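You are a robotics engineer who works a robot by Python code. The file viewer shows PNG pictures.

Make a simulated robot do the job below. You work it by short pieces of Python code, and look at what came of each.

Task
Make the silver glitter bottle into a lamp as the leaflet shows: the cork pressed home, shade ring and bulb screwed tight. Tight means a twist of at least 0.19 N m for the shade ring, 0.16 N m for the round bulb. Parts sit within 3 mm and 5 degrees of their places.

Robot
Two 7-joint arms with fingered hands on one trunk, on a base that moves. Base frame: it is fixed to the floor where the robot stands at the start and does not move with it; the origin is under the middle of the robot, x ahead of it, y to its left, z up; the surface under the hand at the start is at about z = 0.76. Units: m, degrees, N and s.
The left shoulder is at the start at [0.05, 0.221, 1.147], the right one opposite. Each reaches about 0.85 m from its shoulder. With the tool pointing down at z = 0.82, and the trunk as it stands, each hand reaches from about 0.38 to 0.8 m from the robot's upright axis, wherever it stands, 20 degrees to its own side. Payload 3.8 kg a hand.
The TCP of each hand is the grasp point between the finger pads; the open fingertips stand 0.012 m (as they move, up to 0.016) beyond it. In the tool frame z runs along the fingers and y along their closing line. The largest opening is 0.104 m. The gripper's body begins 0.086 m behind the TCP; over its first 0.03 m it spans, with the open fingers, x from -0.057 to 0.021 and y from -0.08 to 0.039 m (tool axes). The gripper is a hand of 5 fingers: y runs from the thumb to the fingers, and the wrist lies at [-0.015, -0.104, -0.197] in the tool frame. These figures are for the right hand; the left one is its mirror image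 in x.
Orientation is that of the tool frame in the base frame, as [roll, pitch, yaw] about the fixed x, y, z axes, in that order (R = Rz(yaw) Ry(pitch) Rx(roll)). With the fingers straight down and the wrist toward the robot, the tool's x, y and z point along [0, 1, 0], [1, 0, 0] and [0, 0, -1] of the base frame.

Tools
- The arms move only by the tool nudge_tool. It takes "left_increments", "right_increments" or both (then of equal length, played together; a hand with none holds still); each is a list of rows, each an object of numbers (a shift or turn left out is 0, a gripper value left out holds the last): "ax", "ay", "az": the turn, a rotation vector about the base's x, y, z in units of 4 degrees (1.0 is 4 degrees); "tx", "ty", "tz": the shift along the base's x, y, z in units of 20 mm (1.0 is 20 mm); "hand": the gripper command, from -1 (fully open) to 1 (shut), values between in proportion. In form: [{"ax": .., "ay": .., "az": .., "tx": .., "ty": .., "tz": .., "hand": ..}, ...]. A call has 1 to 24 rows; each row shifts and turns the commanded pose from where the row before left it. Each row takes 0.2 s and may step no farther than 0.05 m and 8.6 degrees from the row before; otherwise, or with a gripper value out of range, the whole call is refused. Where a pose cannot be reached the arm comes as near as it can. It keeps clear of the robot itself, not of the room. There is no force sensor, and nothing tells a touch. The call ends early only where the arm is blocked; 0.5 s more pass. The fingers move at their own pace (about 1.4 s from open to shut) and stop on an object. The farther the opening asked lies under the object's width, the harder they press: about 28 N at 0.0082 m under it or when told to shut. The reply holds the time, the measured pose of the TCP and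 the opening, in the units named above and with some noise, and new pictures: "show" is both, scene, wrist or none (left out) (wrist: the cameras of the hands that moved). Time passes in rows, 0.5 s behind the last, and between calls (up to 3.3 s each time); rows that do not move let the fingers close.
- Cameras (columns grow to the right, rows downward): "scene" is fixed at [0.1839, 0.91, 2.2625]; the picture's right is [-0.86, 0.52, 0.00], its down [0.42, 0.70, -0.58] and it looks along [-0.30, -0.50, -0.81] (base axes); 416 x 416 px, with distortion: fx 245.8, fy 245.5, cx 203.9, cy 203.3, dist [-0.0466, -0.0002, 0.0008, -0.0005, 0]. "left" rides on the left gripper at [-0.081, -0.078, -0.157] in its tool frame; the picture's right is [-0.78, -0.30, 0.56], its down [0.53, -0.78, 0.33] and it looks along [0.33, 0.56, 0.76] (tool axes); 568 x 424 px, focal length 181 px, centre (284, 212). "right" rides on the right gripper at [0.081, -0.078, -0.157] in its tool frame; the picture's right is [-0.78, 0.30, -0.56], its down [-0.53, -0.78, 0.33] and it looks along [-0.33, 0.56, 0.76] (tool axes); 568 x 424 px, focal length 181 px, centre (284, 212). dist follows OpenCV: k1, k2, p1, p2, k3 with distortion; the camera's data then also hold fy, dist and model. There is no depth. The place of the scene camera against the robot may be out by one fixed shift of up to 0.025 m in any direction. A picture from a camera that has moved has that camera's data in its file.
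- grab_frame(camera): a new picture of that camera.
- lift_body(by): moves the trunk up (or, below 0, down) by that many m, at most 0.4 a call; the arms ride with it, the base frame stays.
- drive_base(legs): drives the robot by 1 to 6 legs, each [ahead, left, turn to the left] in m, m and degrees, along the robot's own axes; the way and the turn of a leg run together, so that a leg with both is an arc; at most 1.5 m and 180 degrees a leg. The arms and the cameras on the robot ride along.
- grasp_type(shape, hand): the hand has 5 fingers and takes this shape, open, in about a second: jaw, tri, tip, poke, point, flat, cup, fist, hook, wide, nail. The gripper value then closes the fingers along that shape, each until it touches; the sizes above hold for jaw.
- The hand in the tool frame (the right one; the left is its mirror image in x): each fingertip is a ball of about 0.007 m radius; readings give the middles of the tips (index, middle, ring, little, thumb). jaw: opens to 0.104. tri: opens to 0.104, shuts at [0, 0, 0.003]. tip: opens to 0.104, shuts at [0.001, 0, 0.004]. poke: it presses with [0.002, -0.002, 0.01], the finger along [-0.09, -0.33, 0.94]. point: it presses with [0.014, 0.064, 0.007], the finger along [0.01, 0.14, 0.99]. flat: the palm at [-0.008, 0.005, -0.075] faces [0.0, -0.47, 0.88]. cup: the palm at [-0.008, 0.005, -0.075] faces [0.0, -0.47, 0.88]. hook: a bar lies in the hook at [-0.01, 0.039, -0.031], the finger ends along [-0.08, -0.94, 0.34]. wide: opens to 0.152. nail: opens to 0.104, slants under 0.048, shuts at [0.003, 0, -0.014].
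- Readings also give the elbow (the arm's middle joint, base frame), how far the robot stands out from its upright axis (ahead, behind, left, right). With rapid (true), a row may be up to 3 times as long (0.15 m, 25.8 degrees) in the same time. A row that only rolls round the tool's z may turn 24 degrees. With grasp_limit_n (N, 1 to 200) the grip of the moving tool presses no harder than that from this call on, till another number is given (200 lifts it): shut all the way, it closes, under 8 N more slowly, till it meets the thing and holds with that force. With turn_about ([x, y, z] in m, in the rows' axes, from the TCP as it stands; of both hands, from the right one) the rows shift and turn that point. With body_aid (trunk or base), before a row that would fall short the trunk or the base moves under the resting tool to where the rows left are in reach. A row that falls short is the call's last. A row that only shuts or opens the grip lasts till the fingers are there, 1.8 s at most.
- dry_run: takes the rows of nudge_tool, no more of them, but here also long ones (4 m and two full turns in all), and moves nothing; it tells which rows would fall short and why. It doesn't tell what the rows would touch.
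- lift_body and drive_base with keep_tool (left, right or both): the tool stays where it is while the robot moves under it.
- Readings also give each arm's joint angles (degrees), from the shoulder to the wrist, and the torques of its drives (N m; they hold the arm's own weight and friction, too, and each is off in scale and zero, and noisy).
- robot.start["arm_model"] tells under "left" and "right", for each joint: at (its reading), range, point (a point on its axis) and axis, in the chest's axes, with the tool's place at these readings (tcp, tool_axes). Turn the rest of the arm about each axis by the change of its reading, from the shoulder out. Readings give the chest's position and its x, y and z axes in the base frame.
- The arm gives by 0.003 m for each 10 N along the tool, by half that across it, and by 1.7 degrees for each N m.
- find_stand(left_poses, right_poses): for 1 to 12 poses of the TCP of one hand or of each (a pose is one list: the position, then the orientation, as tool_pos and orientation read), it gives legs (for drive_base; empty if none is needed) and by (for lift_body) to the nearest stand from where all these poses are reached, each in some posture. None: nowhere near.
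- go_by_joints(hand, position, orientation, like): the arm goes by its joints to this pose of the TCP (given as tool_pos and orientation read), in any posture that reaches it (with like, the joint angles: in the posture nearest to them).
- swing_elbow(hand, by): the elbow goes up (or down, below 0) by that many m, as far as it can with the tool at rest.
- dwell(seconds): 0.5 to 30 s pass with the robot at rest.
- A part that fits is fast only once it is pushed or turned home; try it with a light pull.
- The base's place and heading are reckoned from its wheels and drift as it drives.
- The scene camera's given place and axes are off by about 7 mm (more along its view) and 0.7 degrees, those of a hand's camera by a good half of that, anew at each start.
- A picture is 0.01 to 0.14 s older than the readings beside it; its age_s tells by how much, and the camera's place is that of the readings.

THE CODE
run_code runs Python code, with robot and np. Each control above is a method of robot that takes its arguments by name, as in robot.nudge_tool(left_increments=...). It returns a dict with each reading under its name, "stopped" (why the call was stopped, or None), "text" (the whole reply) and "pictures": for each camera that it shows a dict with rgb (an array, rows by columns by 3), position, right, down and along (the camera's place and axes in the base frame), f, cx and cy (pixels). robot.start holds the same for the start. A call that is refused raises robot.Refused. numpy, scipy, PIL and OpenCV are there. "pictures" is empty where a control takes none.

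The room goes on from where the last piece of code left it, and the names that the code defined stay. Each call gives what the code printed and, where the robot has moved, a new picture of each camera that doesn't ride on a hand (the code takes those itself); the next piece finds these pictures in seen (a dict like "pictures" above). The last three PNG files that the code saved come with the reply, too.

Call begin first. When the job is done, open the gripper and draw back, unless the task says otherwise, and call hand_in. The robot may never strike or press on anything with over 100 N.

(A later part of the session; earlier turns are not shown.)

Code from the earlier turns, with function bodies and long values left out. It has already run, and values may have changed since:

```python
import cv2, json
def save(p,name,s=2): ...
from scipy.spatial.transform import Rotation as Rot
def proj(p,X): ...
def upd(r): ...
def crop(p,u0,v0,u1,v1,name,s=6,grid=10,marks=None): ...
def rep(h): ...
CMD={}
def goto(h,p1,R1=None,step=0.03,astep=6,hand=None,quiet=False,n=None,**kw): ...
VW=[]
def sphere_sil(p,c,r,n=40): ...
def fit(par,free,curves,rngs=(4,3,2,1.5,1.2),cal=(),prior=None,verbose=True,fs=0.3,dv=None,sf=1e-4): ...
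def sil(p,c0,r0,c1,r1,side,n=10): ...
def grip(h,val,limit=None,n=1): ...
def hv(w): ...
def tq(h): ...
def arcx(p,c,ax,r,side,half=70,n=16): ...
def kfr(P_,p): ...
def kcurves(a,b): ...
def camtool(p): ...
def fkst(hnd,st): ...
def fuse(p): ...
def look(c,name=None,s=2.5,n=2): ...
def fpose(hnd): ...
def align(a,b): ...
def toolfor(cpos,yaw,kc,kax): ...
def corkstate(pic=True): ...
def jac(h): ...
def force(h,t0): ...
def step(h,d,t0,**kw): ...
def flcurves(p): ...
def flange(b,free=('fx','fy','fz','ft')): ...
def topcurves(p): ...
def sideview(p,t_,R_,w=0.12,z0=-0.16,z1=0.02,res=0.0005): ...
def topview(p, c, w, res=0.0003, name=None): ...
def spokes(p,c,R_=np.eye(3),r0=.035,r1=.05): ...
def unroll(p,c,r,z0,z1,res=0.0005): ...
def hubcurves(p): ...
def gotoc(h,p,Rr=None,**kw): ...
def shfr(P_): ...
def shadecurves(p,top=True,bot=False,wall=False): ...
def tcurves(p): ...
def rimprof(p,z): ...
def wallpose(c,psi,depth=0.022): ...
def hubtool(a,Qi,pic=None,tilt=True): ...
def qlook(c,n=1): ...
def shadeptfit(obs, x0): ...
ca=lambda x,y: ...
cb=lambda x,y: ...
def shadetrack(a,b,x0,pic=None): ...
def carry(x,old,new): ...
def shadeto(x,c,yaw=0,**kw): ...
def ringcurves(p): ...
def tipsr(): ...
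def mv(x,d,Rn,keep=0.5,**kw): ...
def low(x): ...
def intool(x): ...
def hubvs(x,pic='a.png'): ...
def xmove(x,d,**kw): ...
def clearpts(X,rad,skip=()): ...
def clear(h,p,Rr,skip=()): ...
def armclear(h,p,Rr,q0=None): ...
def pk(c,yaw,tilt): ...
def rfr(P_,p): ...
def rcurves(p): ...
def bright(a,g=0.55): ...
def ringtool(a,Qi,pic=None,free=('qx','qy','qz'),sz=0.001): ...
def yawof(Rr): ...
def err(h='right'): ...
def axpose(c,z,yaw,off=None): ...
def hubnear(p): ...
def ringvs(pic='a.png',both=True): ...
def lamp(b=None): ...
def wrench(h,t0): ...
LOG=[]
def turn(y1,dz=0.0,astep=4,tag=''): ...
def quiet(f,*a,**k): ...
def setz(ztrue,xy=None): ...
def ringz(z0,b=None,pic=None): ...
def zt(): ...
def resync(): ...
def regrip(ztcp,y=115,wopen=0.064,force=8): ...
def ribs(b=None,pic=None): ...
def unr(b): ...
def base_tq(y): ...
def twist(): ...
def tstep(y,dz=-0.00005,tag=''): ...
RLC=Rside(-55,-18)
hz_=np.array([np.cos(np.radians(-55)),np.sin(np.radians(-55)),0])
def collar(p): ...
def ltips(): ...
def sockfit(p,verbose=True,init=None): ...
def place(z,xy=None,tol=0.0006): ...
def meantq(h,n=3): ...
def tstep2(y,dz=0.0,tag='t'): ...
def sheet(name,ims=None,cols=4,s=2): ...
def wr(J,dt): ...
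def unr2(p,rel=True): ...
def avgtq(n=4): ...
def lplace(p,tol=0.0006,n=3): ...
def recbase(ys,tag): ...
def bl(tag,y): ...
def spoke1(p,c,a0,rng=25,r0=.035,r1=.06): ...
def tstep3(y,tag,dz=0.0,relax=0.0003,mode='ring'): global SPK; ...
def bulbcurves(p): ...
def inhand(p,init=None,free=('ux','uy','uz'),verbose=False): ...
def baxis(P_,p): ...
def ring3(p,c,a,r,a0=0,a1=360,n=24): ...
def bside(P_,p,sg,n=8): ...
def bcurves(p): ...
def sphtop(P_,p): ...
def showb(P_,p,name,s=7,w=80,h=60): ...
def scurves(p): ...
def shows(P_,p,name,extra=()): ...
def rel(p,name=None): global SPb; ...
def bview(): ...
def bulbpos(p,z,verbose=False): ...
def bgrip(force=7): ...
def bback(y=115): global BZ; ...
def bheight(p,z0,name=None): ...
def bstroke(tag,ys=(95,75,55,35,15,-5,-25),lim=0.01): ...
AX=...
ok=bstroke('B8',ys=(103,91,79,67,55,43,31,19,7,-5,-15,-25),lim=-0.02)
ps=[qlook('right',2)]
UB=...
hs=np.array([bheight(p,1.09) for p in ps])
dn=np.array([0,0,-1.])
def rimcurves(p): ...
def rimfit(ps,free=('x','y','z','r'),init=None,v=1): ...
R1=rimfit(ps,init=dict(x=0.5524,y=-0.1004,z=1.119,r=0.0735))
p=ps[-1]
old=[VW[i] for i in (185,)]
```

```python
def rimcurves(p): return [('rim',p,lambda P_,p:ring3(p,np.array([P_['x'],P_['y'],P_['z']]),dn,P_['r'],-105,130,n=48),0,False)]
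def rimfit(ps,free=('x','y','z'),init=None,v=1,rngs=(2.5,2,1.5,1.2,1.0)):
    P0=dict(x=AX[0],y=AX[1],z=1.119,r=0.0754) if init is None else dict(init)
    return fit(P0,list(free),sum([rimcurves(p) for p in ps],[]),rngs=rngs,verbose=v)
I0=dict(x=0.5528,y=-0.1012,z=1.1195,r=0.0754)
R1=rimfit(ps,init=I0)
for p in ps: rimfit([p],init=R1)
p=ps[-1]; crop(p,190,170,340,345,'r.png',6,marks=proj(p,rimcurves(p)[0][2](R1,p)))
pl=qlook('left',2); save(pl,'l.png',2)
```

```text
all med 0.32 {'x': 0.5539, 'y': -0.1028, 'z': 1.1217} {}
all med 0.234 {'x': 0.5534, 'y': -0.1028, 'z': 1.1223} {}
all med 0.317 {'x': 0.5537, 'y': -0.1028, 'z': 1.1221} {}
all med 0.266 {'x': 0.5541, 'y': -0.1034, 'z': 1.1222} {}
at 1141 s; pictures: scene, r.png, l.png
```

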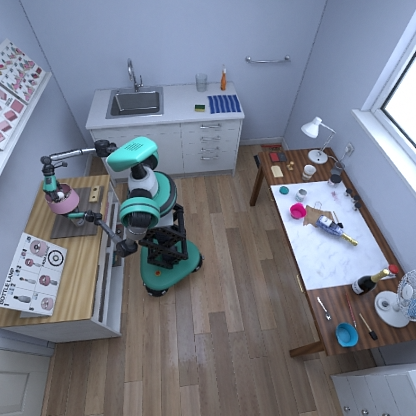

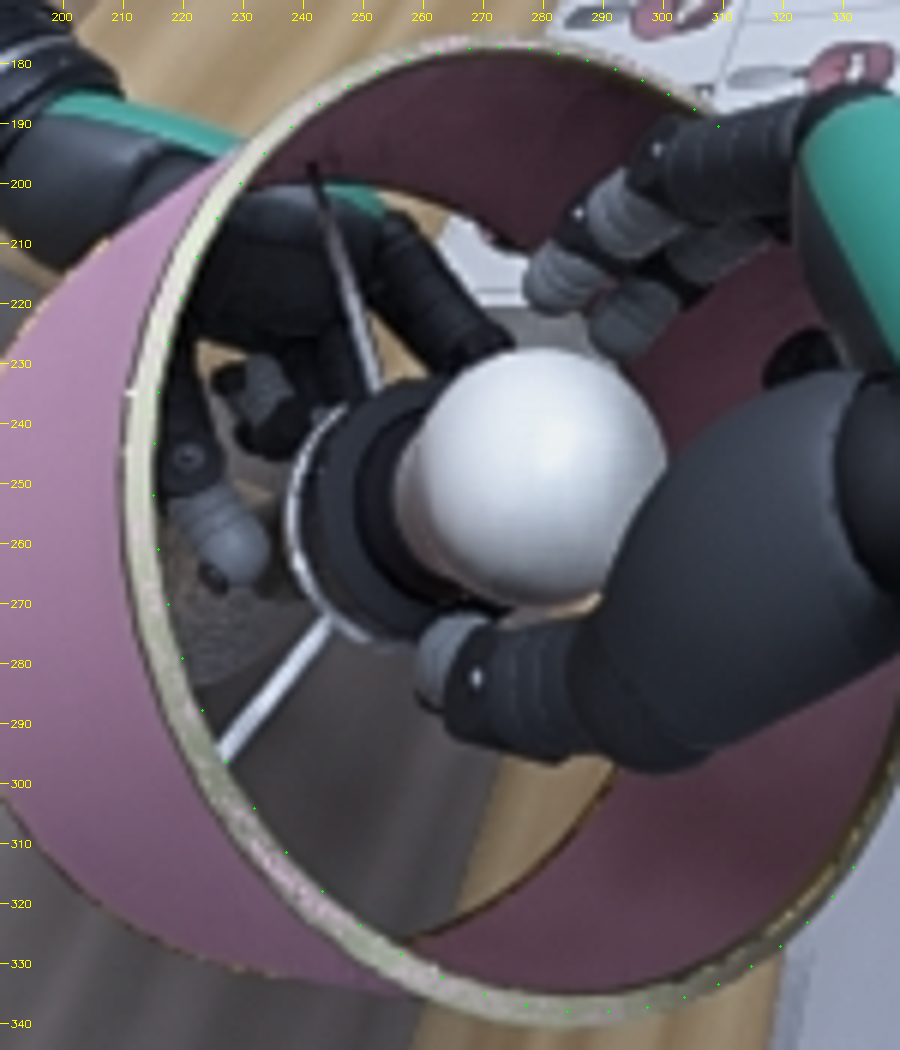

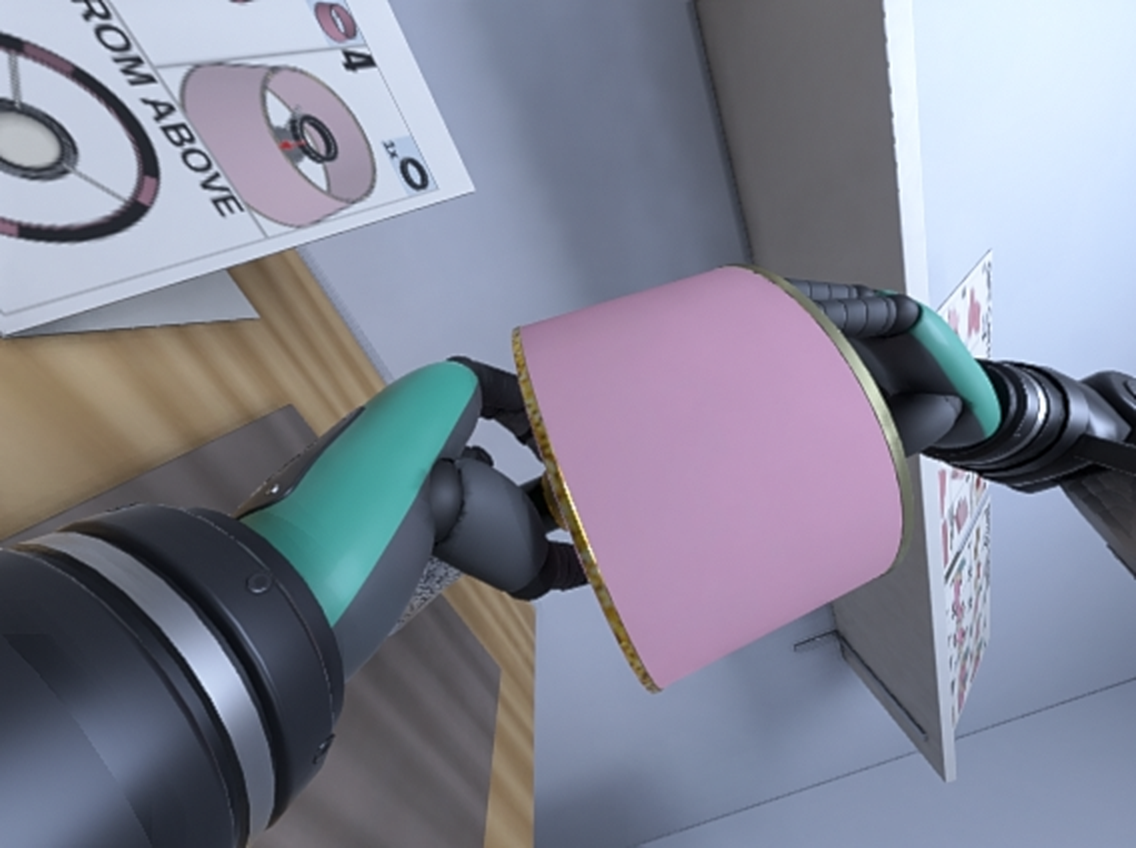

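```python
def shax(P_): return np.array([P_['x'],P_['y'],P_['z']]),Rot.from_rotvec([P_['a'],P_['b'],0]).as_matrix()[:,2]
def shcurves(p):
    def bot(P_,p): c,ax=shax(P_); return ring3(p,c-ax*P_['h0'],-ax,P_['rb'],-60,60,n=30)
    def top(P_,p): c,ax=shax(P_); return ring3(p,c+ax*P_['h1'],-ax,P_['rt'],-62,62,n=30)
    def sd(P_,p,s): c,ax=shax(P_); return sil(p,c-ax*(P_['h0']-0.01),P_['rb']-0.001,c+ax*(P_['h1']-0.01),P_['rt']+0.001,s,20)
    return [('bot',p,bot,0,False),('top',p,top,0,False),('s+',p,lambda P_,p:sd(P_,p,1),0,False),('s-',p,lambda P_,p:sd(P_,p,-1),0,False)]
SH=dict(x=0.555,y=-0.0995,z=1.04,a=0,b=0,h0=0.0205,h1=0.0795,rb=0.0885,rt=0.0775)
p=VW[224]
SH=fit(SH,['x','y','z','a','b'],shcurves(p),rngs=(3,2,1.5,1.2),verbose=2)
crop(p,240,120,470,360,'a.png',4,marks=np.vstack([proj(p,c_[2](SH,p)) for c_ in shcurves(p)]))
for i in (184,186,190,195,219,224,229,233,306):
    p=VW[i]; I=dict(SH) if i>200 else dict(SH,x=0.560,y=-0.103); Q=fit(I,['x','y','z','a','b'],shcurves(p),rngs=(4,3,2,1.5,1.2),verbose=0); print(i,{k:round(float(Q[k]),4) for k in 'xyzab'})
crop(p,240,120,470,360,'b.png',4,marks=np.vstack([proj(p,c_[2](Q,p)) for c_ in shcurves(p)]))
```

```text
bot/224 n18 0.20 +0.17 | top/224 n27 0.47 -0.31 | s+/224 n20 0.13 +0.13 | s-/224 n20 0.28 -0.28
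all med 0.24 {'x': 0.5554, 'y': -0.0998, 'z': 1.039, 'a': 0.0155, 'b': 0.0108} {}
184 {'x': 0.558, 'y': -0.1007, 'z': 1.038, 'a': 0.0126, 'b': 0.0197}
186 {'x': 0.559, 'y': -0.1015, 'z': 1.0382, 'a': 0.0118, 'b': 0.0171}
190 {'x': 0.5594, 'y': -0.1032, 'z': 1.0404, 'a': -0.0023, 'b': 0.0055}
195 {'x': 0.559, 'y': -0.1026, 'z': 1.0398, 'a': 0.0151, 'b': 0.0047}
219 {'x': 0.5552, 'y': -0.1005, 'z': 1.0397, 'a': 0.0157, 'b': 0.0108}
224 {'x': 0.5554, 'y': -0.0998, 'z': 1.039, 'a': 0.0155, 'b': 0.0108}
229 {'x': 0.5548, 'y': -0.0998, 'z': 1.0399, 'a': 0.0159, 'b': 0.0116}
233 {'x': 0.5551, 'y': -0.099, 'z': 1.0399, 'a': 0.0146, 'b': 0.0106}
306 {'x': 0.5538, 'y': -0.1001, 'z': 1.0404, 'a': 0.0411, 'b': 0.001}
at 1141 s; pictures: a.png, b.png
```

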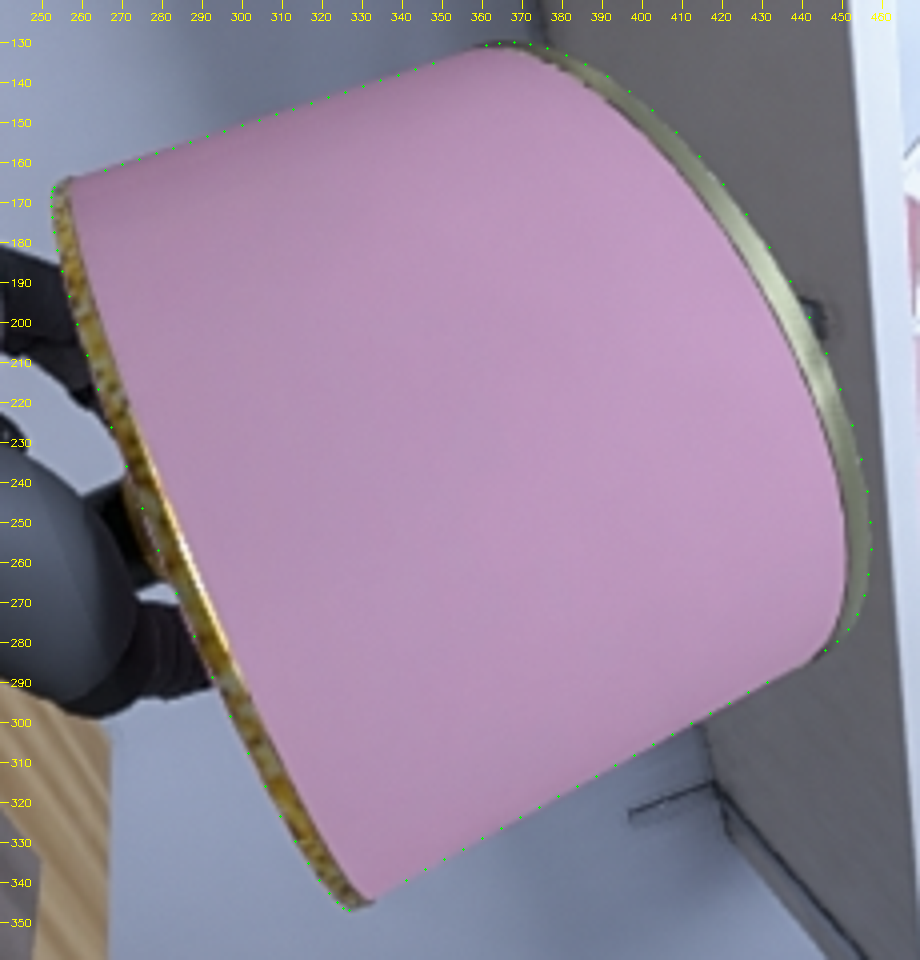

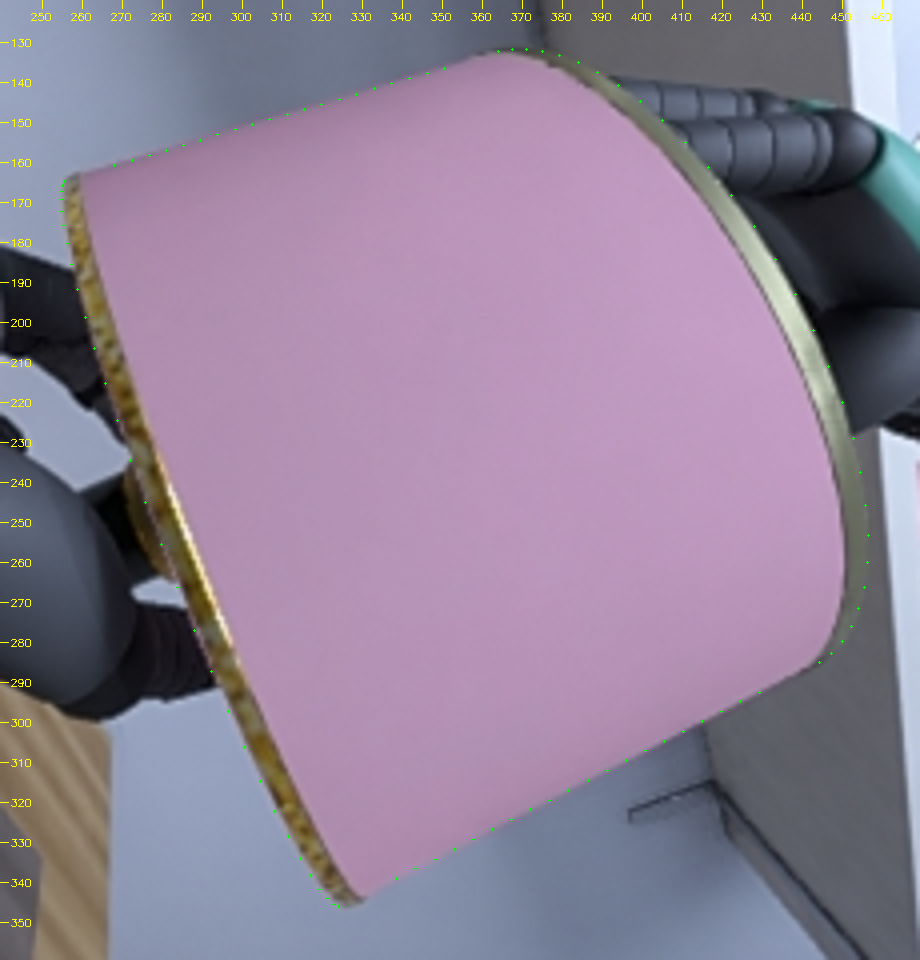

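```python
quiet(grip,'left',hv(0.06))
Ac=np.array([0.5533,-0.0997,0])
goto('left',Ac-0.015*hz_+[0,0,1.003],RLC,step=0.004,quiet=True)
goto('left',Ac-0.03*hz_+[0,0,0.993],RLC,step=0.005,quiet=True)
goto('left',Ac-0.05*hz_+[0,0,0.975],RLC,step=0.006)
pl=qlook('left',4); save(pl,'l.png',2); crop(bright(pl,0.8),255,205,355,295,'l2.png',10); crop(bright(VW[184],0.8),255,205,355,295,'l3.png',10)
Q=fit(dict(Q),['x','y','z','a','b'],shcurves(pl),rngs=(4,3,2,1.5,1.2),verbose=1)
```

```text
left W pos [ 0.5248 -0.0596  0.9745] ori [ -0.6  72.2 -55.5] w 0.0597 q [21.3, 15.1, -58.7, 81.7, 80.1, 42.7, 43.8] elb [0.133 0.273 0.985] t 1145.4
all med 0.138 {'x': 0.5525, 'y': -0.0988, 'z': 1.0394, 'a': 0.0453, 'b': 0.0059} {}
at 1147 s; pictures: scene, l.png, l2.png, l3.png
```

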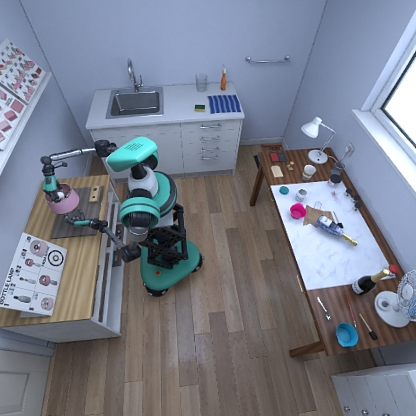

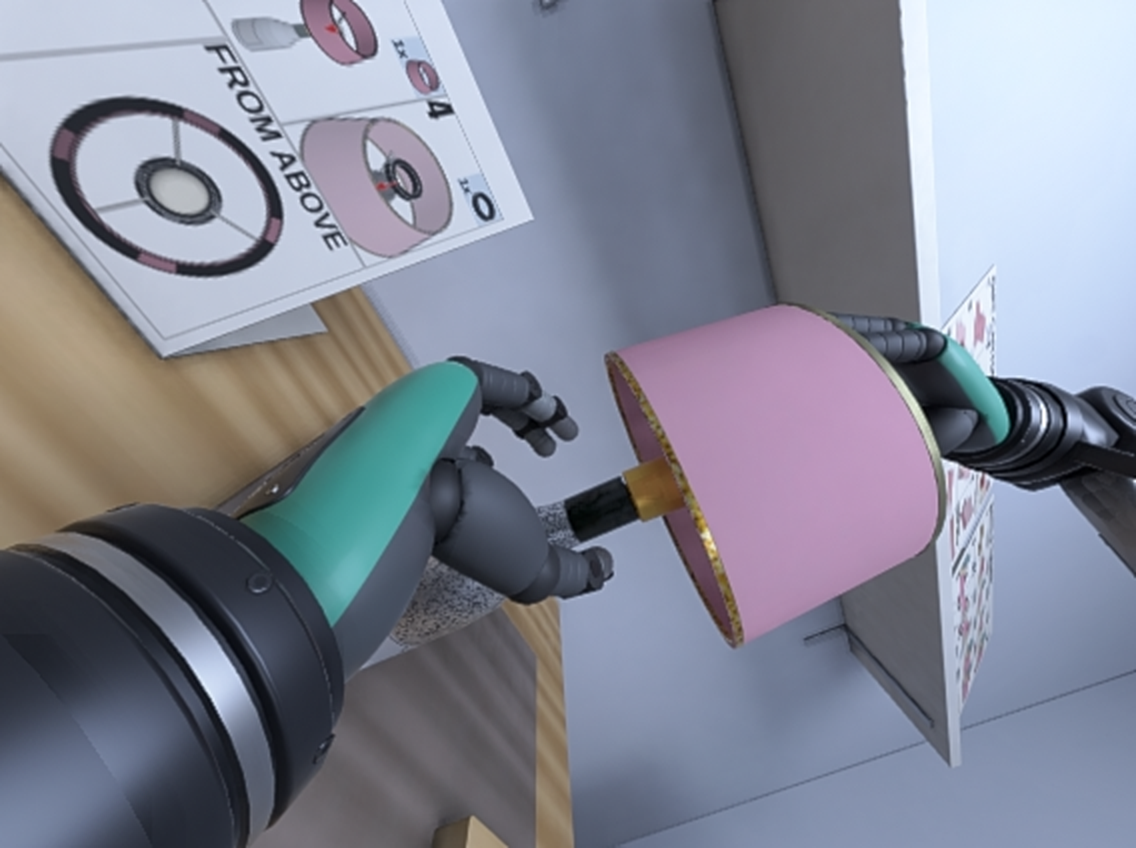

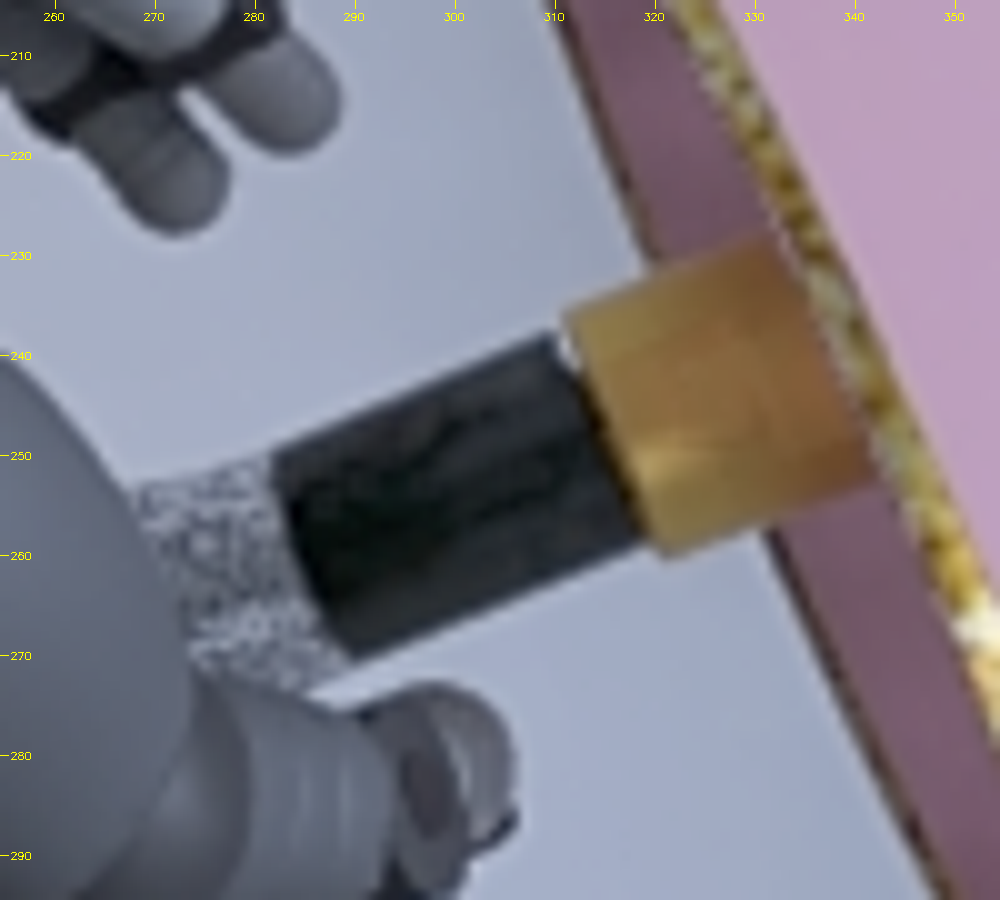

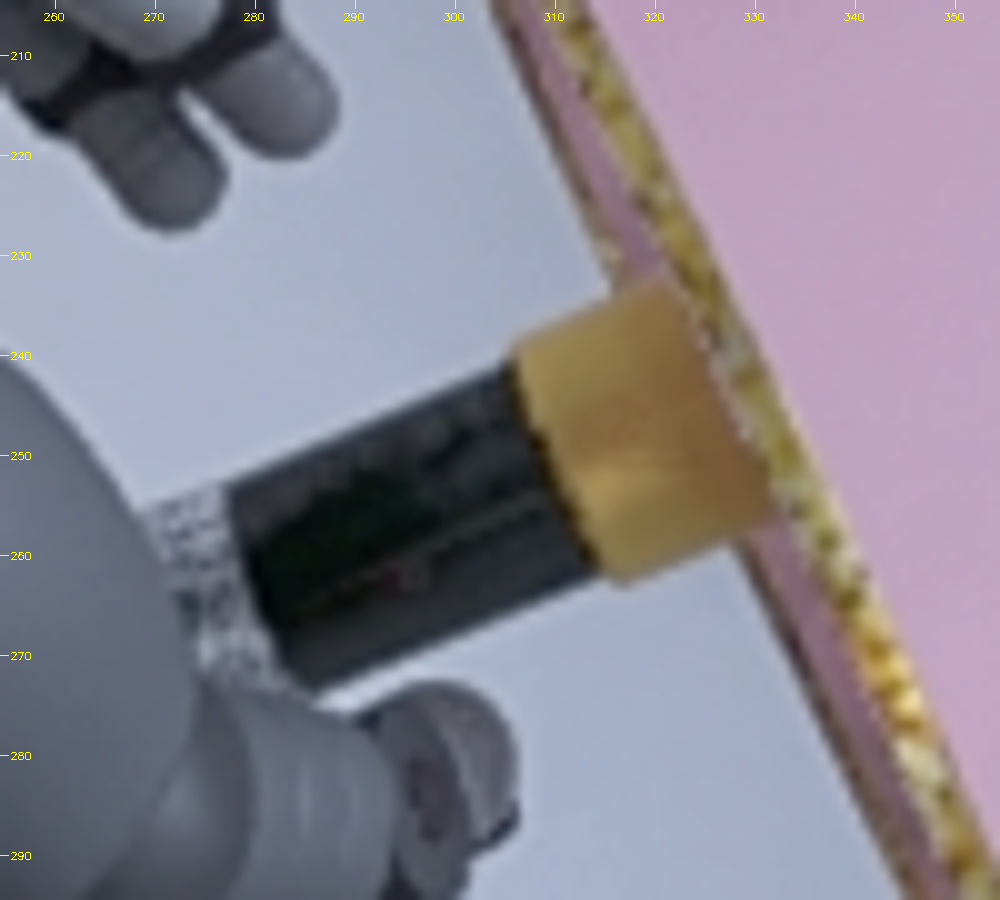

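```python
vgap0=pl
A0=np.array([0.5534,-0.0994,0])
goto('left',A0-0.03*hz_+[0,0,0.993],RLC,step=0.006,quiet=True)
goto('left',A0-0.015*hz_+[0,0,1.003],RLC,step=0.004,quiet=True)
lplace(A0+[0,0,1.0128]-0.0048*hz_+0.001*RLC[:,1]); ltips()
AX=np.array([0.5530,-0.1014]); BZ=1.0935
place(BZ+0.0025); 
recbase([85,78,71,64,57,50,43],'b2')
quiet(turn,90,astep=6); LOG.pop(); place(BZ+0.002)
tl0=tq('left')
for f in (4,10,16,20):
    quiet(grip,'left',1,limit=f,n=3); print(f,end=''); ltips(); print(force('left',tl0).round(1))
p=qlook('right',2); c=bulbpos(p,1.0935); print(c); crop(bright(p,0.7),190,170,340,320,'r.png',7,marks=proj(p,sphere_sil(p,np.r_[c,1.0935],.0233)))
```

```text
left at [ 0.5508 -0.0948  1.0131] aim [ 0.5515 -0.0949  1.0128]
  z 1.0230 r 0.0382 az 40.8;  z 1.0055 r 0.0372 az 29.8;  z 1.0137 r 0.0372 az -148.7; w 0.0597
85 [22.38  1.85  8.68  2.41  0.45  0.43 -0.15] [-0.7  0.3] [81.4, 34.7, -64.6, 73.3, 103.1, -80.4, -48.7]
78 [22.45  1.55  8.98  2.24  0.38  0.49 -0.16] [-1.1  0.6] [80.8, 37.0, -64.9, 77.7, 100.2, -76.6, -40.2]
71 [22.08  1.84  9.09  2.16  0.29  0.56 -0.16] [-1.3  0.8] [80.5, 38.9, -65.3, 81.6, 97.1, -73.4, -31.9]
64 [21.21  1.69  9.46  1.86  0.24  0.59 -0.16] [-0.3  0.8] [81.1, 41.0, -67.3, 85.4, 93.8, -69.7, -22.8]
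57 [20.92  1.96  9.55  1.82  0.11  0.63 -0.15] [-1.   0.9] [81.3, 42.3, -68.1, 88.6, 89.6, -67.8, -13.6]
50 [20.79  1.1   9.66  1.38  0.05  0.64 -0.18] [0.1 1.7] [81.6, 43.3, -69.0, 91.7, 84.6, -66.5, -4.0]
43 [20.92  1.92  9.72  1.56 -0.06  0.64 -0.15] [ 0.1 -0.1] [82.1, 43.7, -70.0, 94.2, 79.4, -66.6, 6.2]
4  z 1.0230 r 0.0210 az 46.4;  z 1.0056 r 0.0222 az 30.5;  z 1.0143 r 0.0223 az -151.5; w 0.0304
[-1.  -0.4 -0.6]
10  z 1.0226 r 0.0210 az 46.8;  z 1.0051 r 0.0221 az 30.8;  z 1.0141 r 0.0222 az -152.1; w 0.0267
[-2.  -0.2  0. ]
16  z 1.0227 r 0.0213 az 46.7;  z 1.0055 r 0.0213 az 32.6;  z 1.0142 r 0.0219 az -152.2; w 0.0265
[-0.8 -0.6 -0.5]
20  z 1.0225 r 0.0209 az 46.6;  z 1.0066 r 0.0205 az 33.4;  z 1.0140 r 0.0222 az -151.8; w 0.0252
[-1.6 -0.2 -0.3]
[ 0.5523 -0.1004]
at 1171 s; pictures: scene, r.png
```

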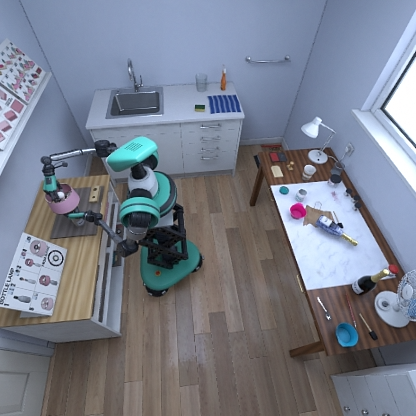

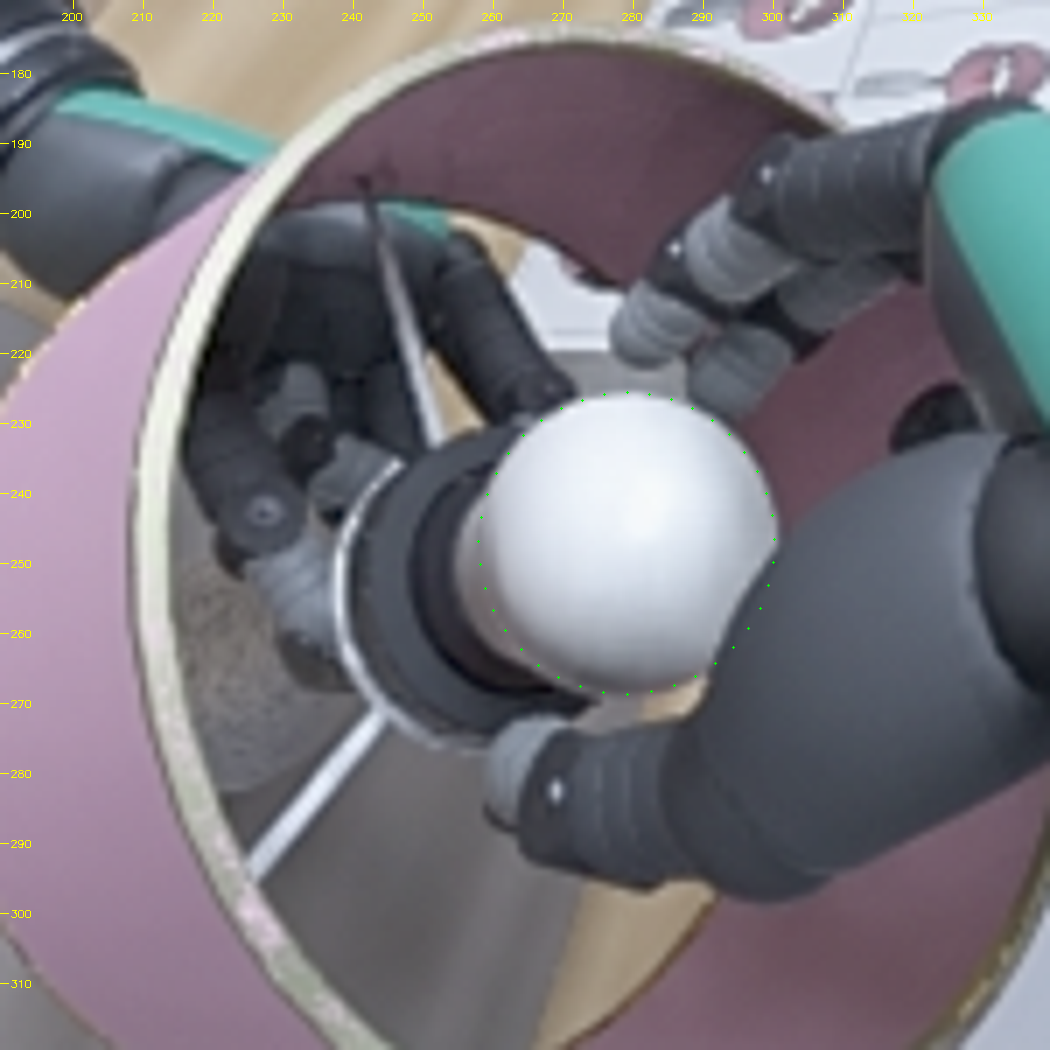

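```python
AX=c.copy(); RC=np.array([-0.0008,-0.0015,0]); place(BZ+0.002)
_,tl0=avgtq(3)
quiet(grip,'right',1,limit=3,n=3); quiet(grip,'right',1,limit=7,n=2); quiet(grip,'right',1,limit=12,n=2); tipsr()
TV=[]; SPK=135
tstep3(None,'b2',mode='bulb')
for y in (85,80,75,70,65):
    w_,wl=tstep3(y,'b2',mode='bulb',dz=-0.00005)
    if w_[5]<-0.28: break
ltips(); tipsr()
sheet('s.png',[cv2.resize(v['rgb'][200:300,220:320],None,fx=3,fy=3,interpolation=cv2.INTER_CUBIC) for v in TV],cols=3,s=1.2)
```

```text
tips [[0.0085, 0.0231, 0.0037], [-0.009, 0.0227, 0.0041], [-0.0005, -0.0295, 0.003]] 0.0355
yaw  90 z 1.0952 ax [ 0.1 -0.7] spoke 131.0 t7 -0.08 tw 0.3 w 0.0357 R [-0.75 -1.03  7.57 -0.  ] L [ 0.89  0.95 -0.26 -0.12]
yaw  85 z 1.0950 ax [ 0.4 -1.2] spoke 129.5 t7 -0.09 tw 0.4 w 0.0351 R [ 0.54 -0.85  8.   -0.02] L [ 0.74 -0.68  0.02  0.29]
yaw  80 z 1.0950 ax [-0.1 -1.2] spoke 127.8 t7 -0.01 tw 1.6 w 0.0355 R [-0.13 -0.99  7.94 -0.13] L [ 0.17  2.55  0.26 -0.15]
yaw  75 z 1.0954 ax [0.9 0.5] spoke 126.0 t7 0.04 tw 1.3 w 0.0352 R [-0.75 -0.91  7.97 -0.15] L [0.84 1.11 0.49 0.02]
yaw  70 z 1.0955 ax [1.1 0.7] spoke 125.8 t7 0.06 tw 1.3 w 0.0351 R [-0.81 -0.74  7.52 -0.19] L [1.55 0.63 0.18 0.09]
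yaw  65 z 1.0954 ax [0.9 0.6] spoke 125.5 t7 0.08 tw 1.3 w 0.0351 R [-1.   -0.81  8.35 -0.22] L [ 1.65  0.03 -0.42  0.31]
  z 1.0230 r 0.0213 az 43.1;  z 1.0062 r 0.0217 az 27.5;  z 1.0142 r 0.0213 az -152.1; w 0.0257
tips [[0.0085, 0.0231, 0.0037], [-0.0082, 0.0248, 0.004], [-0.0012, -0.0291, 0.0031]] 0.0351
at 1186 s; pictures: scene, s.png
```

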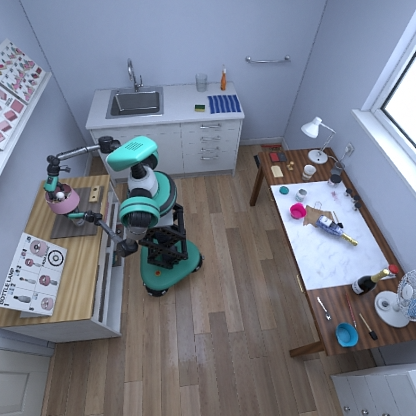

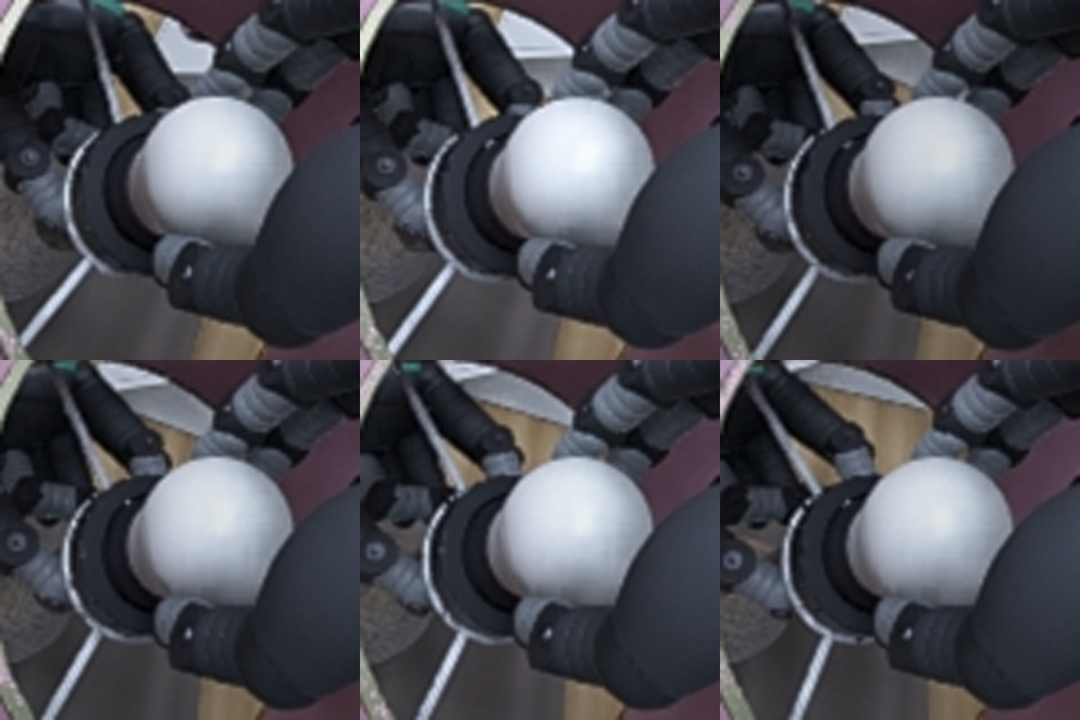

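```python
goto('right',CMD['right'][0]+[0,0,-0.0015],step=0.002,quiet=True); tstep3(None,'b2',mode='bulb')
goto('right',CMD['right'][0]+[0,0,-0.001],step=0.002,quiet=True); w_,wl=tstep3(None,'b2',mode='bulb')
for y in (61,57,53):
    w_,wl=tstep3(y,'b2',mode='bulb',dz=-0.00005)
    if w_[5]<-0.29: break
ltips(); tipsr()
```

```text
yaw  65 z 1.0951 ax [0.5 0.8] spoke 125.2 t7 0.04 tw 1.3 w 0.0349 R [-0.79 -0.44  4.17 -0.2 ] L [ 0.92  0.91 -0.4   0.2 ]
yaw  65 z 1.0949 ax [ 1.  -0.1] spoke 125.5 t7 0.00 tw -1.6 w 0.0345 R [ 0.24  0.63 -0.07 -0.19] L [ 1.34 -0.46 -1.11  0.27]
yaw  61 z 1.0946 ax [ 1.2 -0. ] spoke 125.8 t7 0.04 tw -0.4 w 0.0343 R [-0.45  0.68 -0.07 -0.21] L [ 0.43  0.44 -1.    0.14]
yaw  57 z 1.0936 ax [0.3 0.7] spoke 125.5 t7 0.01 tw -0.6 w 0.0342 R [ 0.14 -0.06  1.45 -0.18] L [ 2.2  -0.35 -1.91  0.13]
yaw  53 z 1.0935 ax [1.3 0.7] spoke 125.8 t7 0.01 tw 1.3 w 0.0342 R [ 0.53  0.16  2.75 -0.21] L [ 0.84 -1.69 -1.12  0.4 ]
  z 1.0232 r 0.0211 az 43.0;  z 1.0051 r 0.0204 az 28.1;  z 1.0138 r 0.0209 az -149.0; w 0.0257
tips [[0.009, 0.0223, 0.0043], [-0.0087, 0.0223, 0.0033], [-0.0012, -0.029, 0.0031]] 0.0342
at 1192 s; pictures: scene
```

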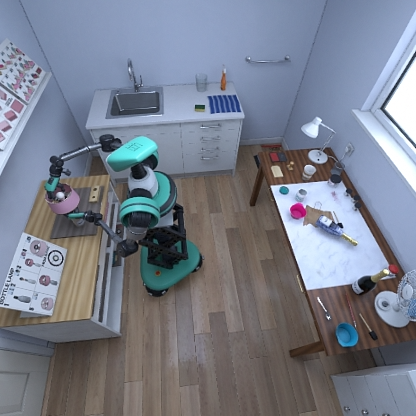

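```python
a0,b0=avgtq(3); Jr=jac('right'); Jl=jac('left')
quiet(grip,'right',1,limit=4,n=1); quiet(grip,'right',hv(0.060)); a1,b1=avgtq(3)
print('release: right',wr(Jr,a0-a1).round(2),'left',wr(Jl,b0-b1).round(2))
ps=[qlook('right',2)]; resync(); quiet(turn,90,astep=7); LOG.pop(); ps.append(qlook('right',2))
cs=[bulbpos(p,1.0935) for p in ps]; print(cs); AX=np.mean(cs,0)
place(1.0990); place(BZ+0.003); _,tl0=avgtq(2); print(tq('right'))
quiet(grip,'right',1,limit=3,n=3); quiet(grip,'right',1,limit=7,n=2); quiet(grip,'right',1,limit=12,n=2);  quiet(grip,'right',1,limit=17,n=2); tipsr()
TV=[]; SPK=130
w_,wl=tstep3(None,'b2',mode='bulb')
if w_[2]>3: goto('right',CMD['right'][0]+[0,0,-0.0003*w_[2]],step=0.002,quiet=True); w_,wl=tstep3(None,'b2',mode='bulb')
```

```text
release: right [ 0.49  0.66  2.29 -0.03  0.01 -0.17] left [-1.88 -1.25  0.45  0.03  0.02  0.26]
[array([ 0.5512, -0.101 ]), array([ 0.55  , -0.1009])]
[22.9   1.69  8.59  2.23  0.51  0.36 -0.15]
tips [[0.0089, 0.0231, 0.0042], [-0.0086, 0.0243, 0.0039], [0.0, -0.0294, 0.0034]] 0.036
yaw  90 z 1.0960 ax [-0.2  0.8] spoke 128.8 t7 -0.10 tw 0.1 w 0.0360 R [-0.31  0.12  3.14 -0.  ] L [ 1.02 -1.7  -0.3   0.3 ]
yaw  90 z 1.0960 ax [-0.3  1.1] spoke 128.8 t7 -0.10 tw 0.1 w 0.0360 R [-0.22 -0.04  3.41 -0.01] L [ 0.48 -1.78 -0.22  0.28]
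at 1212 s; pictures: scene
```

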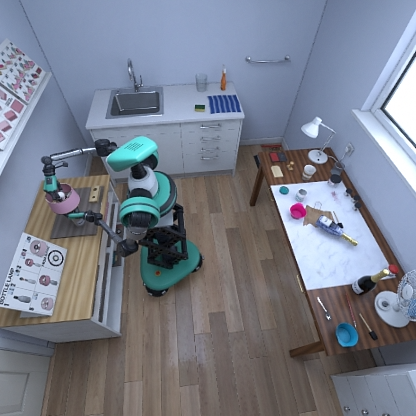

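```python
goto('right',CMD['right'][0]+[0,0,-0.0008],step=0.002,quiet=True)
for y in (85,80,75,70,65,60):
    w_,wl=tstep3(y,'b2',mode='bulb',dz=-0.0001)
    if w_[5]<-0.30: break
ltips(); tipsr()
a0,b0=avgtq(3); Jr=jac('right'); Jl=jac('left')
print('held',wr(Jr,a0-bl('b2',yawof(CMD['right'][1]))).round(2),a0.round(2))
sheet('s.png',[cv2.resize(v['rgb'][200:300,220:320],None,fx=3,fy=3,interpolation=cv2.INTER_CUBIC) for v in TV[-6:]],cols=3,s=1.2)
```

```text
yaw  85 z 1.0957 ax [-1.1  0.1] spoke 126.5 t7 -0.07 tw 2.4 w 0.0356 R [-0.51 -0.57 -0.7  -0.08] L [ 0.28 -0.27  0.63  0.2 ]
yaw  80 z 1.0958 ax [ 0.3 -0.2] spoke 124.2 t7 -0.03 tw -0.3 w 0.0344 R [ 0.35 -1.76 -0.98 -0.2 ] L [1.36 0.   1.33 0.29]
yaw  75 z 1.0952 ax [0.1 0.1] spoke 122.2 t7 0.03 tw -0.4 w 0.0342 R [ 0.28 -1.35 -1.74 -0.29] L [0.87 0.87 1.61 0.24]
yaw  70 z 1.0950 ax [-0.  -0.4] spoke 118.8 t7 0.02 tw -0.3 w 0.0338 R [ 0.21 -1.76 -0.9  -0.28] L [0.69 1.15 2.01 0.35]
yaw  65 z 1.0948 ax [-0.2 -0.4] spoke 115.8 t7 0.02 tw 0.3 w 0.0338 R [ 0.01 -1.62 -1.14 -0.27] L [0.76 0.65 2.03 0.35]
yaw  60 z 1.0940 ax [-2.1  1.1] spoke 118.5 t7 -0.14 tw -6.6 w 0.0329 R [ 2.04 -3.43 -0.02 -0.2 ] L [-1.6   1.56  1.89  0.6 ]
  z 1.0246 r 0.0202 az 44.0;  z 1.0061 r 0.0201 az 26.6;  z 1.0145 r 0.0226 az -145.5; w 0.0251
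tips [[0.0075, 0.0182, 0.0031], [-0.0093, 0.0237, 0.0038], [0.0046, -0.0264, 0.0026]] 0.0329
held [ 3.31 -3.08 -1.41  0.06  0.01 -0.02] [20.96  4.45  8.99 -0.14 -0.81  0.61 -0.3 ]
at 1223 s; pictures: scene, s.png
```

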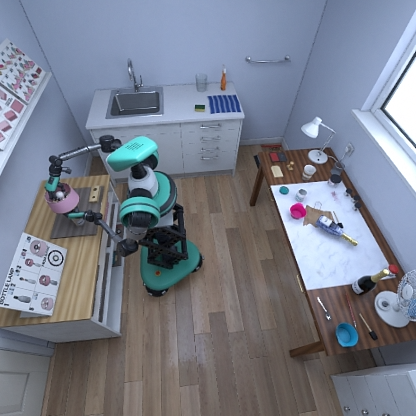

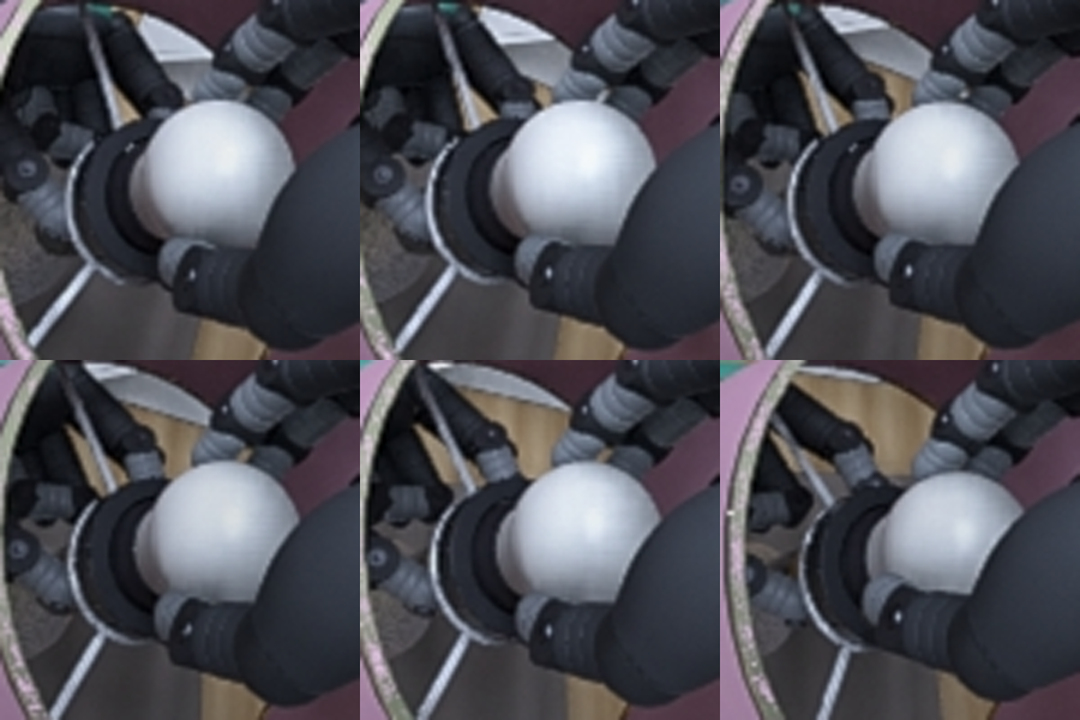

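```python
quiet(grip,'right',1,limit=4,n=1); quiet(grip,'right',hv(0.064)); a1,b1=avgtq(2)
print('release: right',wr(Jr,a0-a1).round(2),'left',wr(Jl,b0-b1).round(2)); ltips(); rep('right')
p=qlook('right',2); save(p,'r.png',2); pl=qlook('left',2); save(pl,'l.png',2)
Q=fit(dict(Q),['x','y','z','a','b'],shcurves(pl),rngs=(5,4,3,2,1.5,1.2),verbose=1)
c=bulbpos(p,1.0935); print(c)
```

```text
release: right [ 3.37 -2.95 -1.61  0.06  0.   -0.02] left [-3.07  0.89  2.63 -0.05  0.03  0.42]
  z 1.0232 r 0.0197 az 44.0;  z 1.0058 r 0.0200 az 29.9;  z 1.0126 r 0.0230 az -149.2; w 0.0245
right W pos [ 0.5508 -0.0996  1.0947] ori [-179.8    0.   149.7] w 0.0641 q [81.0, 41.9, -67.8, 87.9, 90.9, -68.5, -17.1] elb [ 0.257 -0.393  1.218] t 1226.2
all med 0.204 {'x': 0.5539, 'y': -0.1026, 'z': 1.04, 'a': 0.026, 'b': 0.0188} {}
[ 0.5506 -0.1043]
at 1228 s; pictures: scene, r.png, l.png
```

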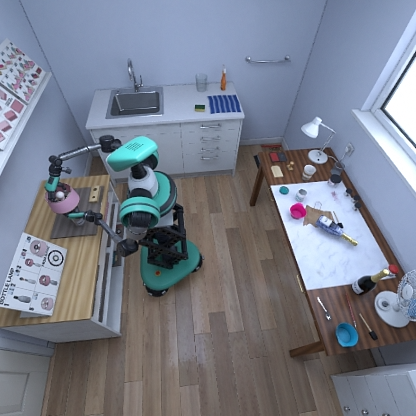

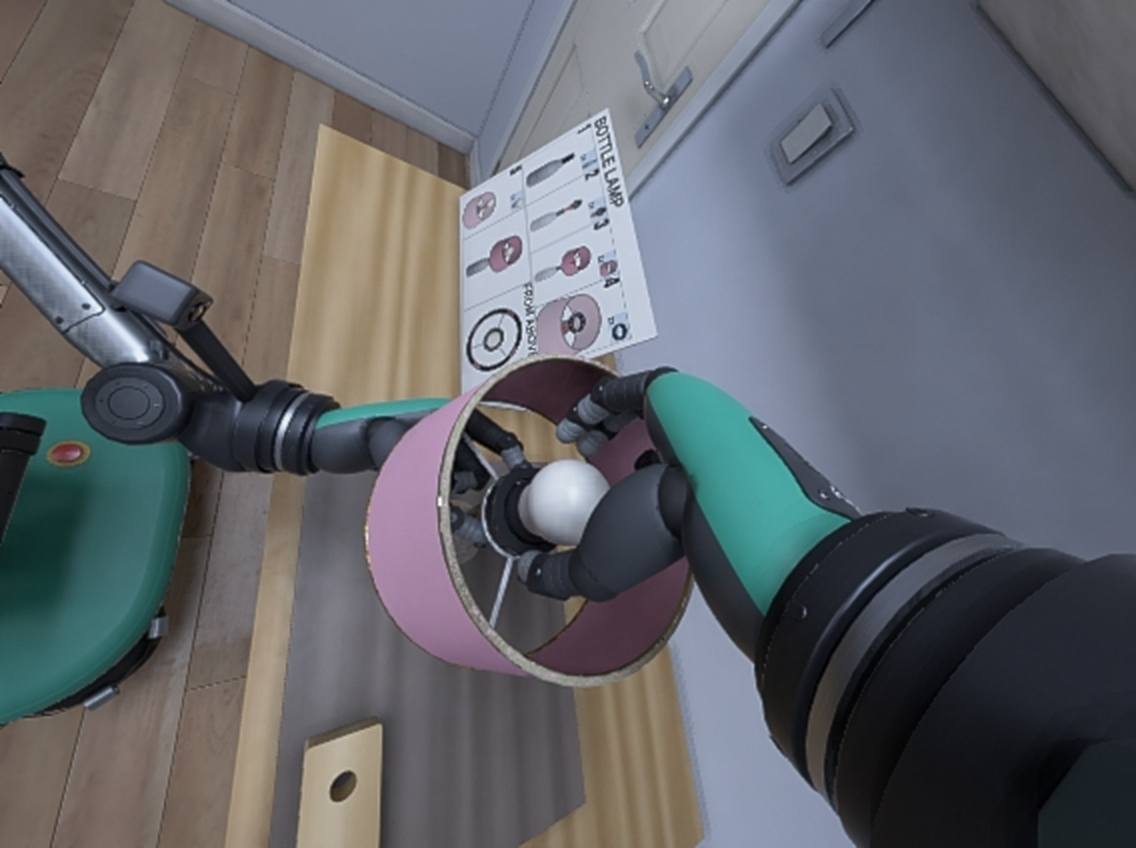

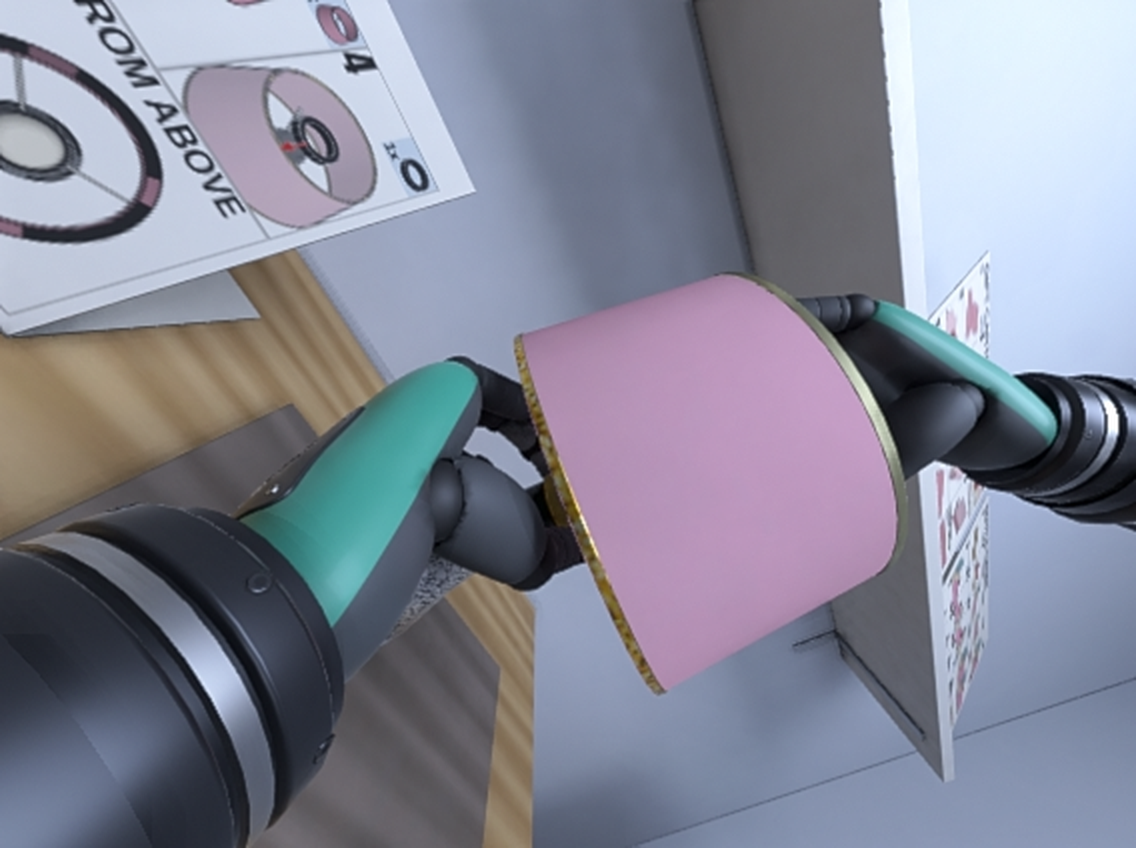

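```python
quiet(grip,'left',1,limit=10,n=2); quiet(grip,'left',1,limit=4,n=2); quiet(grip,'left',hv(0.06)); upd(robot.dwell(seconds=1.5))
p=qlook('right',2); c=bulbpos(p,1.0935); print(c); crop(bright(p,0.7),190,170,340,320,'r.png',6,marks=proj(p,sphere_sil(p,np.r_[c,1.0935],.0233)))
Ac=np.array([0.552,-0.1005,0])
goto('left',Ac-0.015*hz_+[0,0,1.003],RLC,step=0.004,quiet=True)
goto('left',Ac-0.03*hz_+[0,0,0.993],RLC,step=0.005,quiet=True)
goto('left',Ac-0.05*hz_+[0,0,0.975],RLC,step=0.006)
pl=qlook('left',4); save(pl,'l.png',2); crop(bright(pl,0.8),255,205,355,295,'l2.png',10)
Q=fit(dict(Q),['x','y','z','a','b'],shcurves(pl),rngs=(5,4,3,2,1.5,1.2),verbose=1)
```

```text
[ 0.5495 -0.1028]
left W pos [ 0.5234 -0.0601  0.9756] ori [ -1.   72.2 -55.9] w 0.0633 q [21.3, 15.3, -58.8, 82.3, 80.6, 42.8, 43.1] elb [0.129 0.271 0.983] t 1237.9
all med 0.105 {'x': 0.5519, 'y': -0.1015, 'z': 1.0395, 'a': 0.0358, 'b': 0.0288} {}
at 1240 s; pictures: scene, r.png, l.png, l2.png
```

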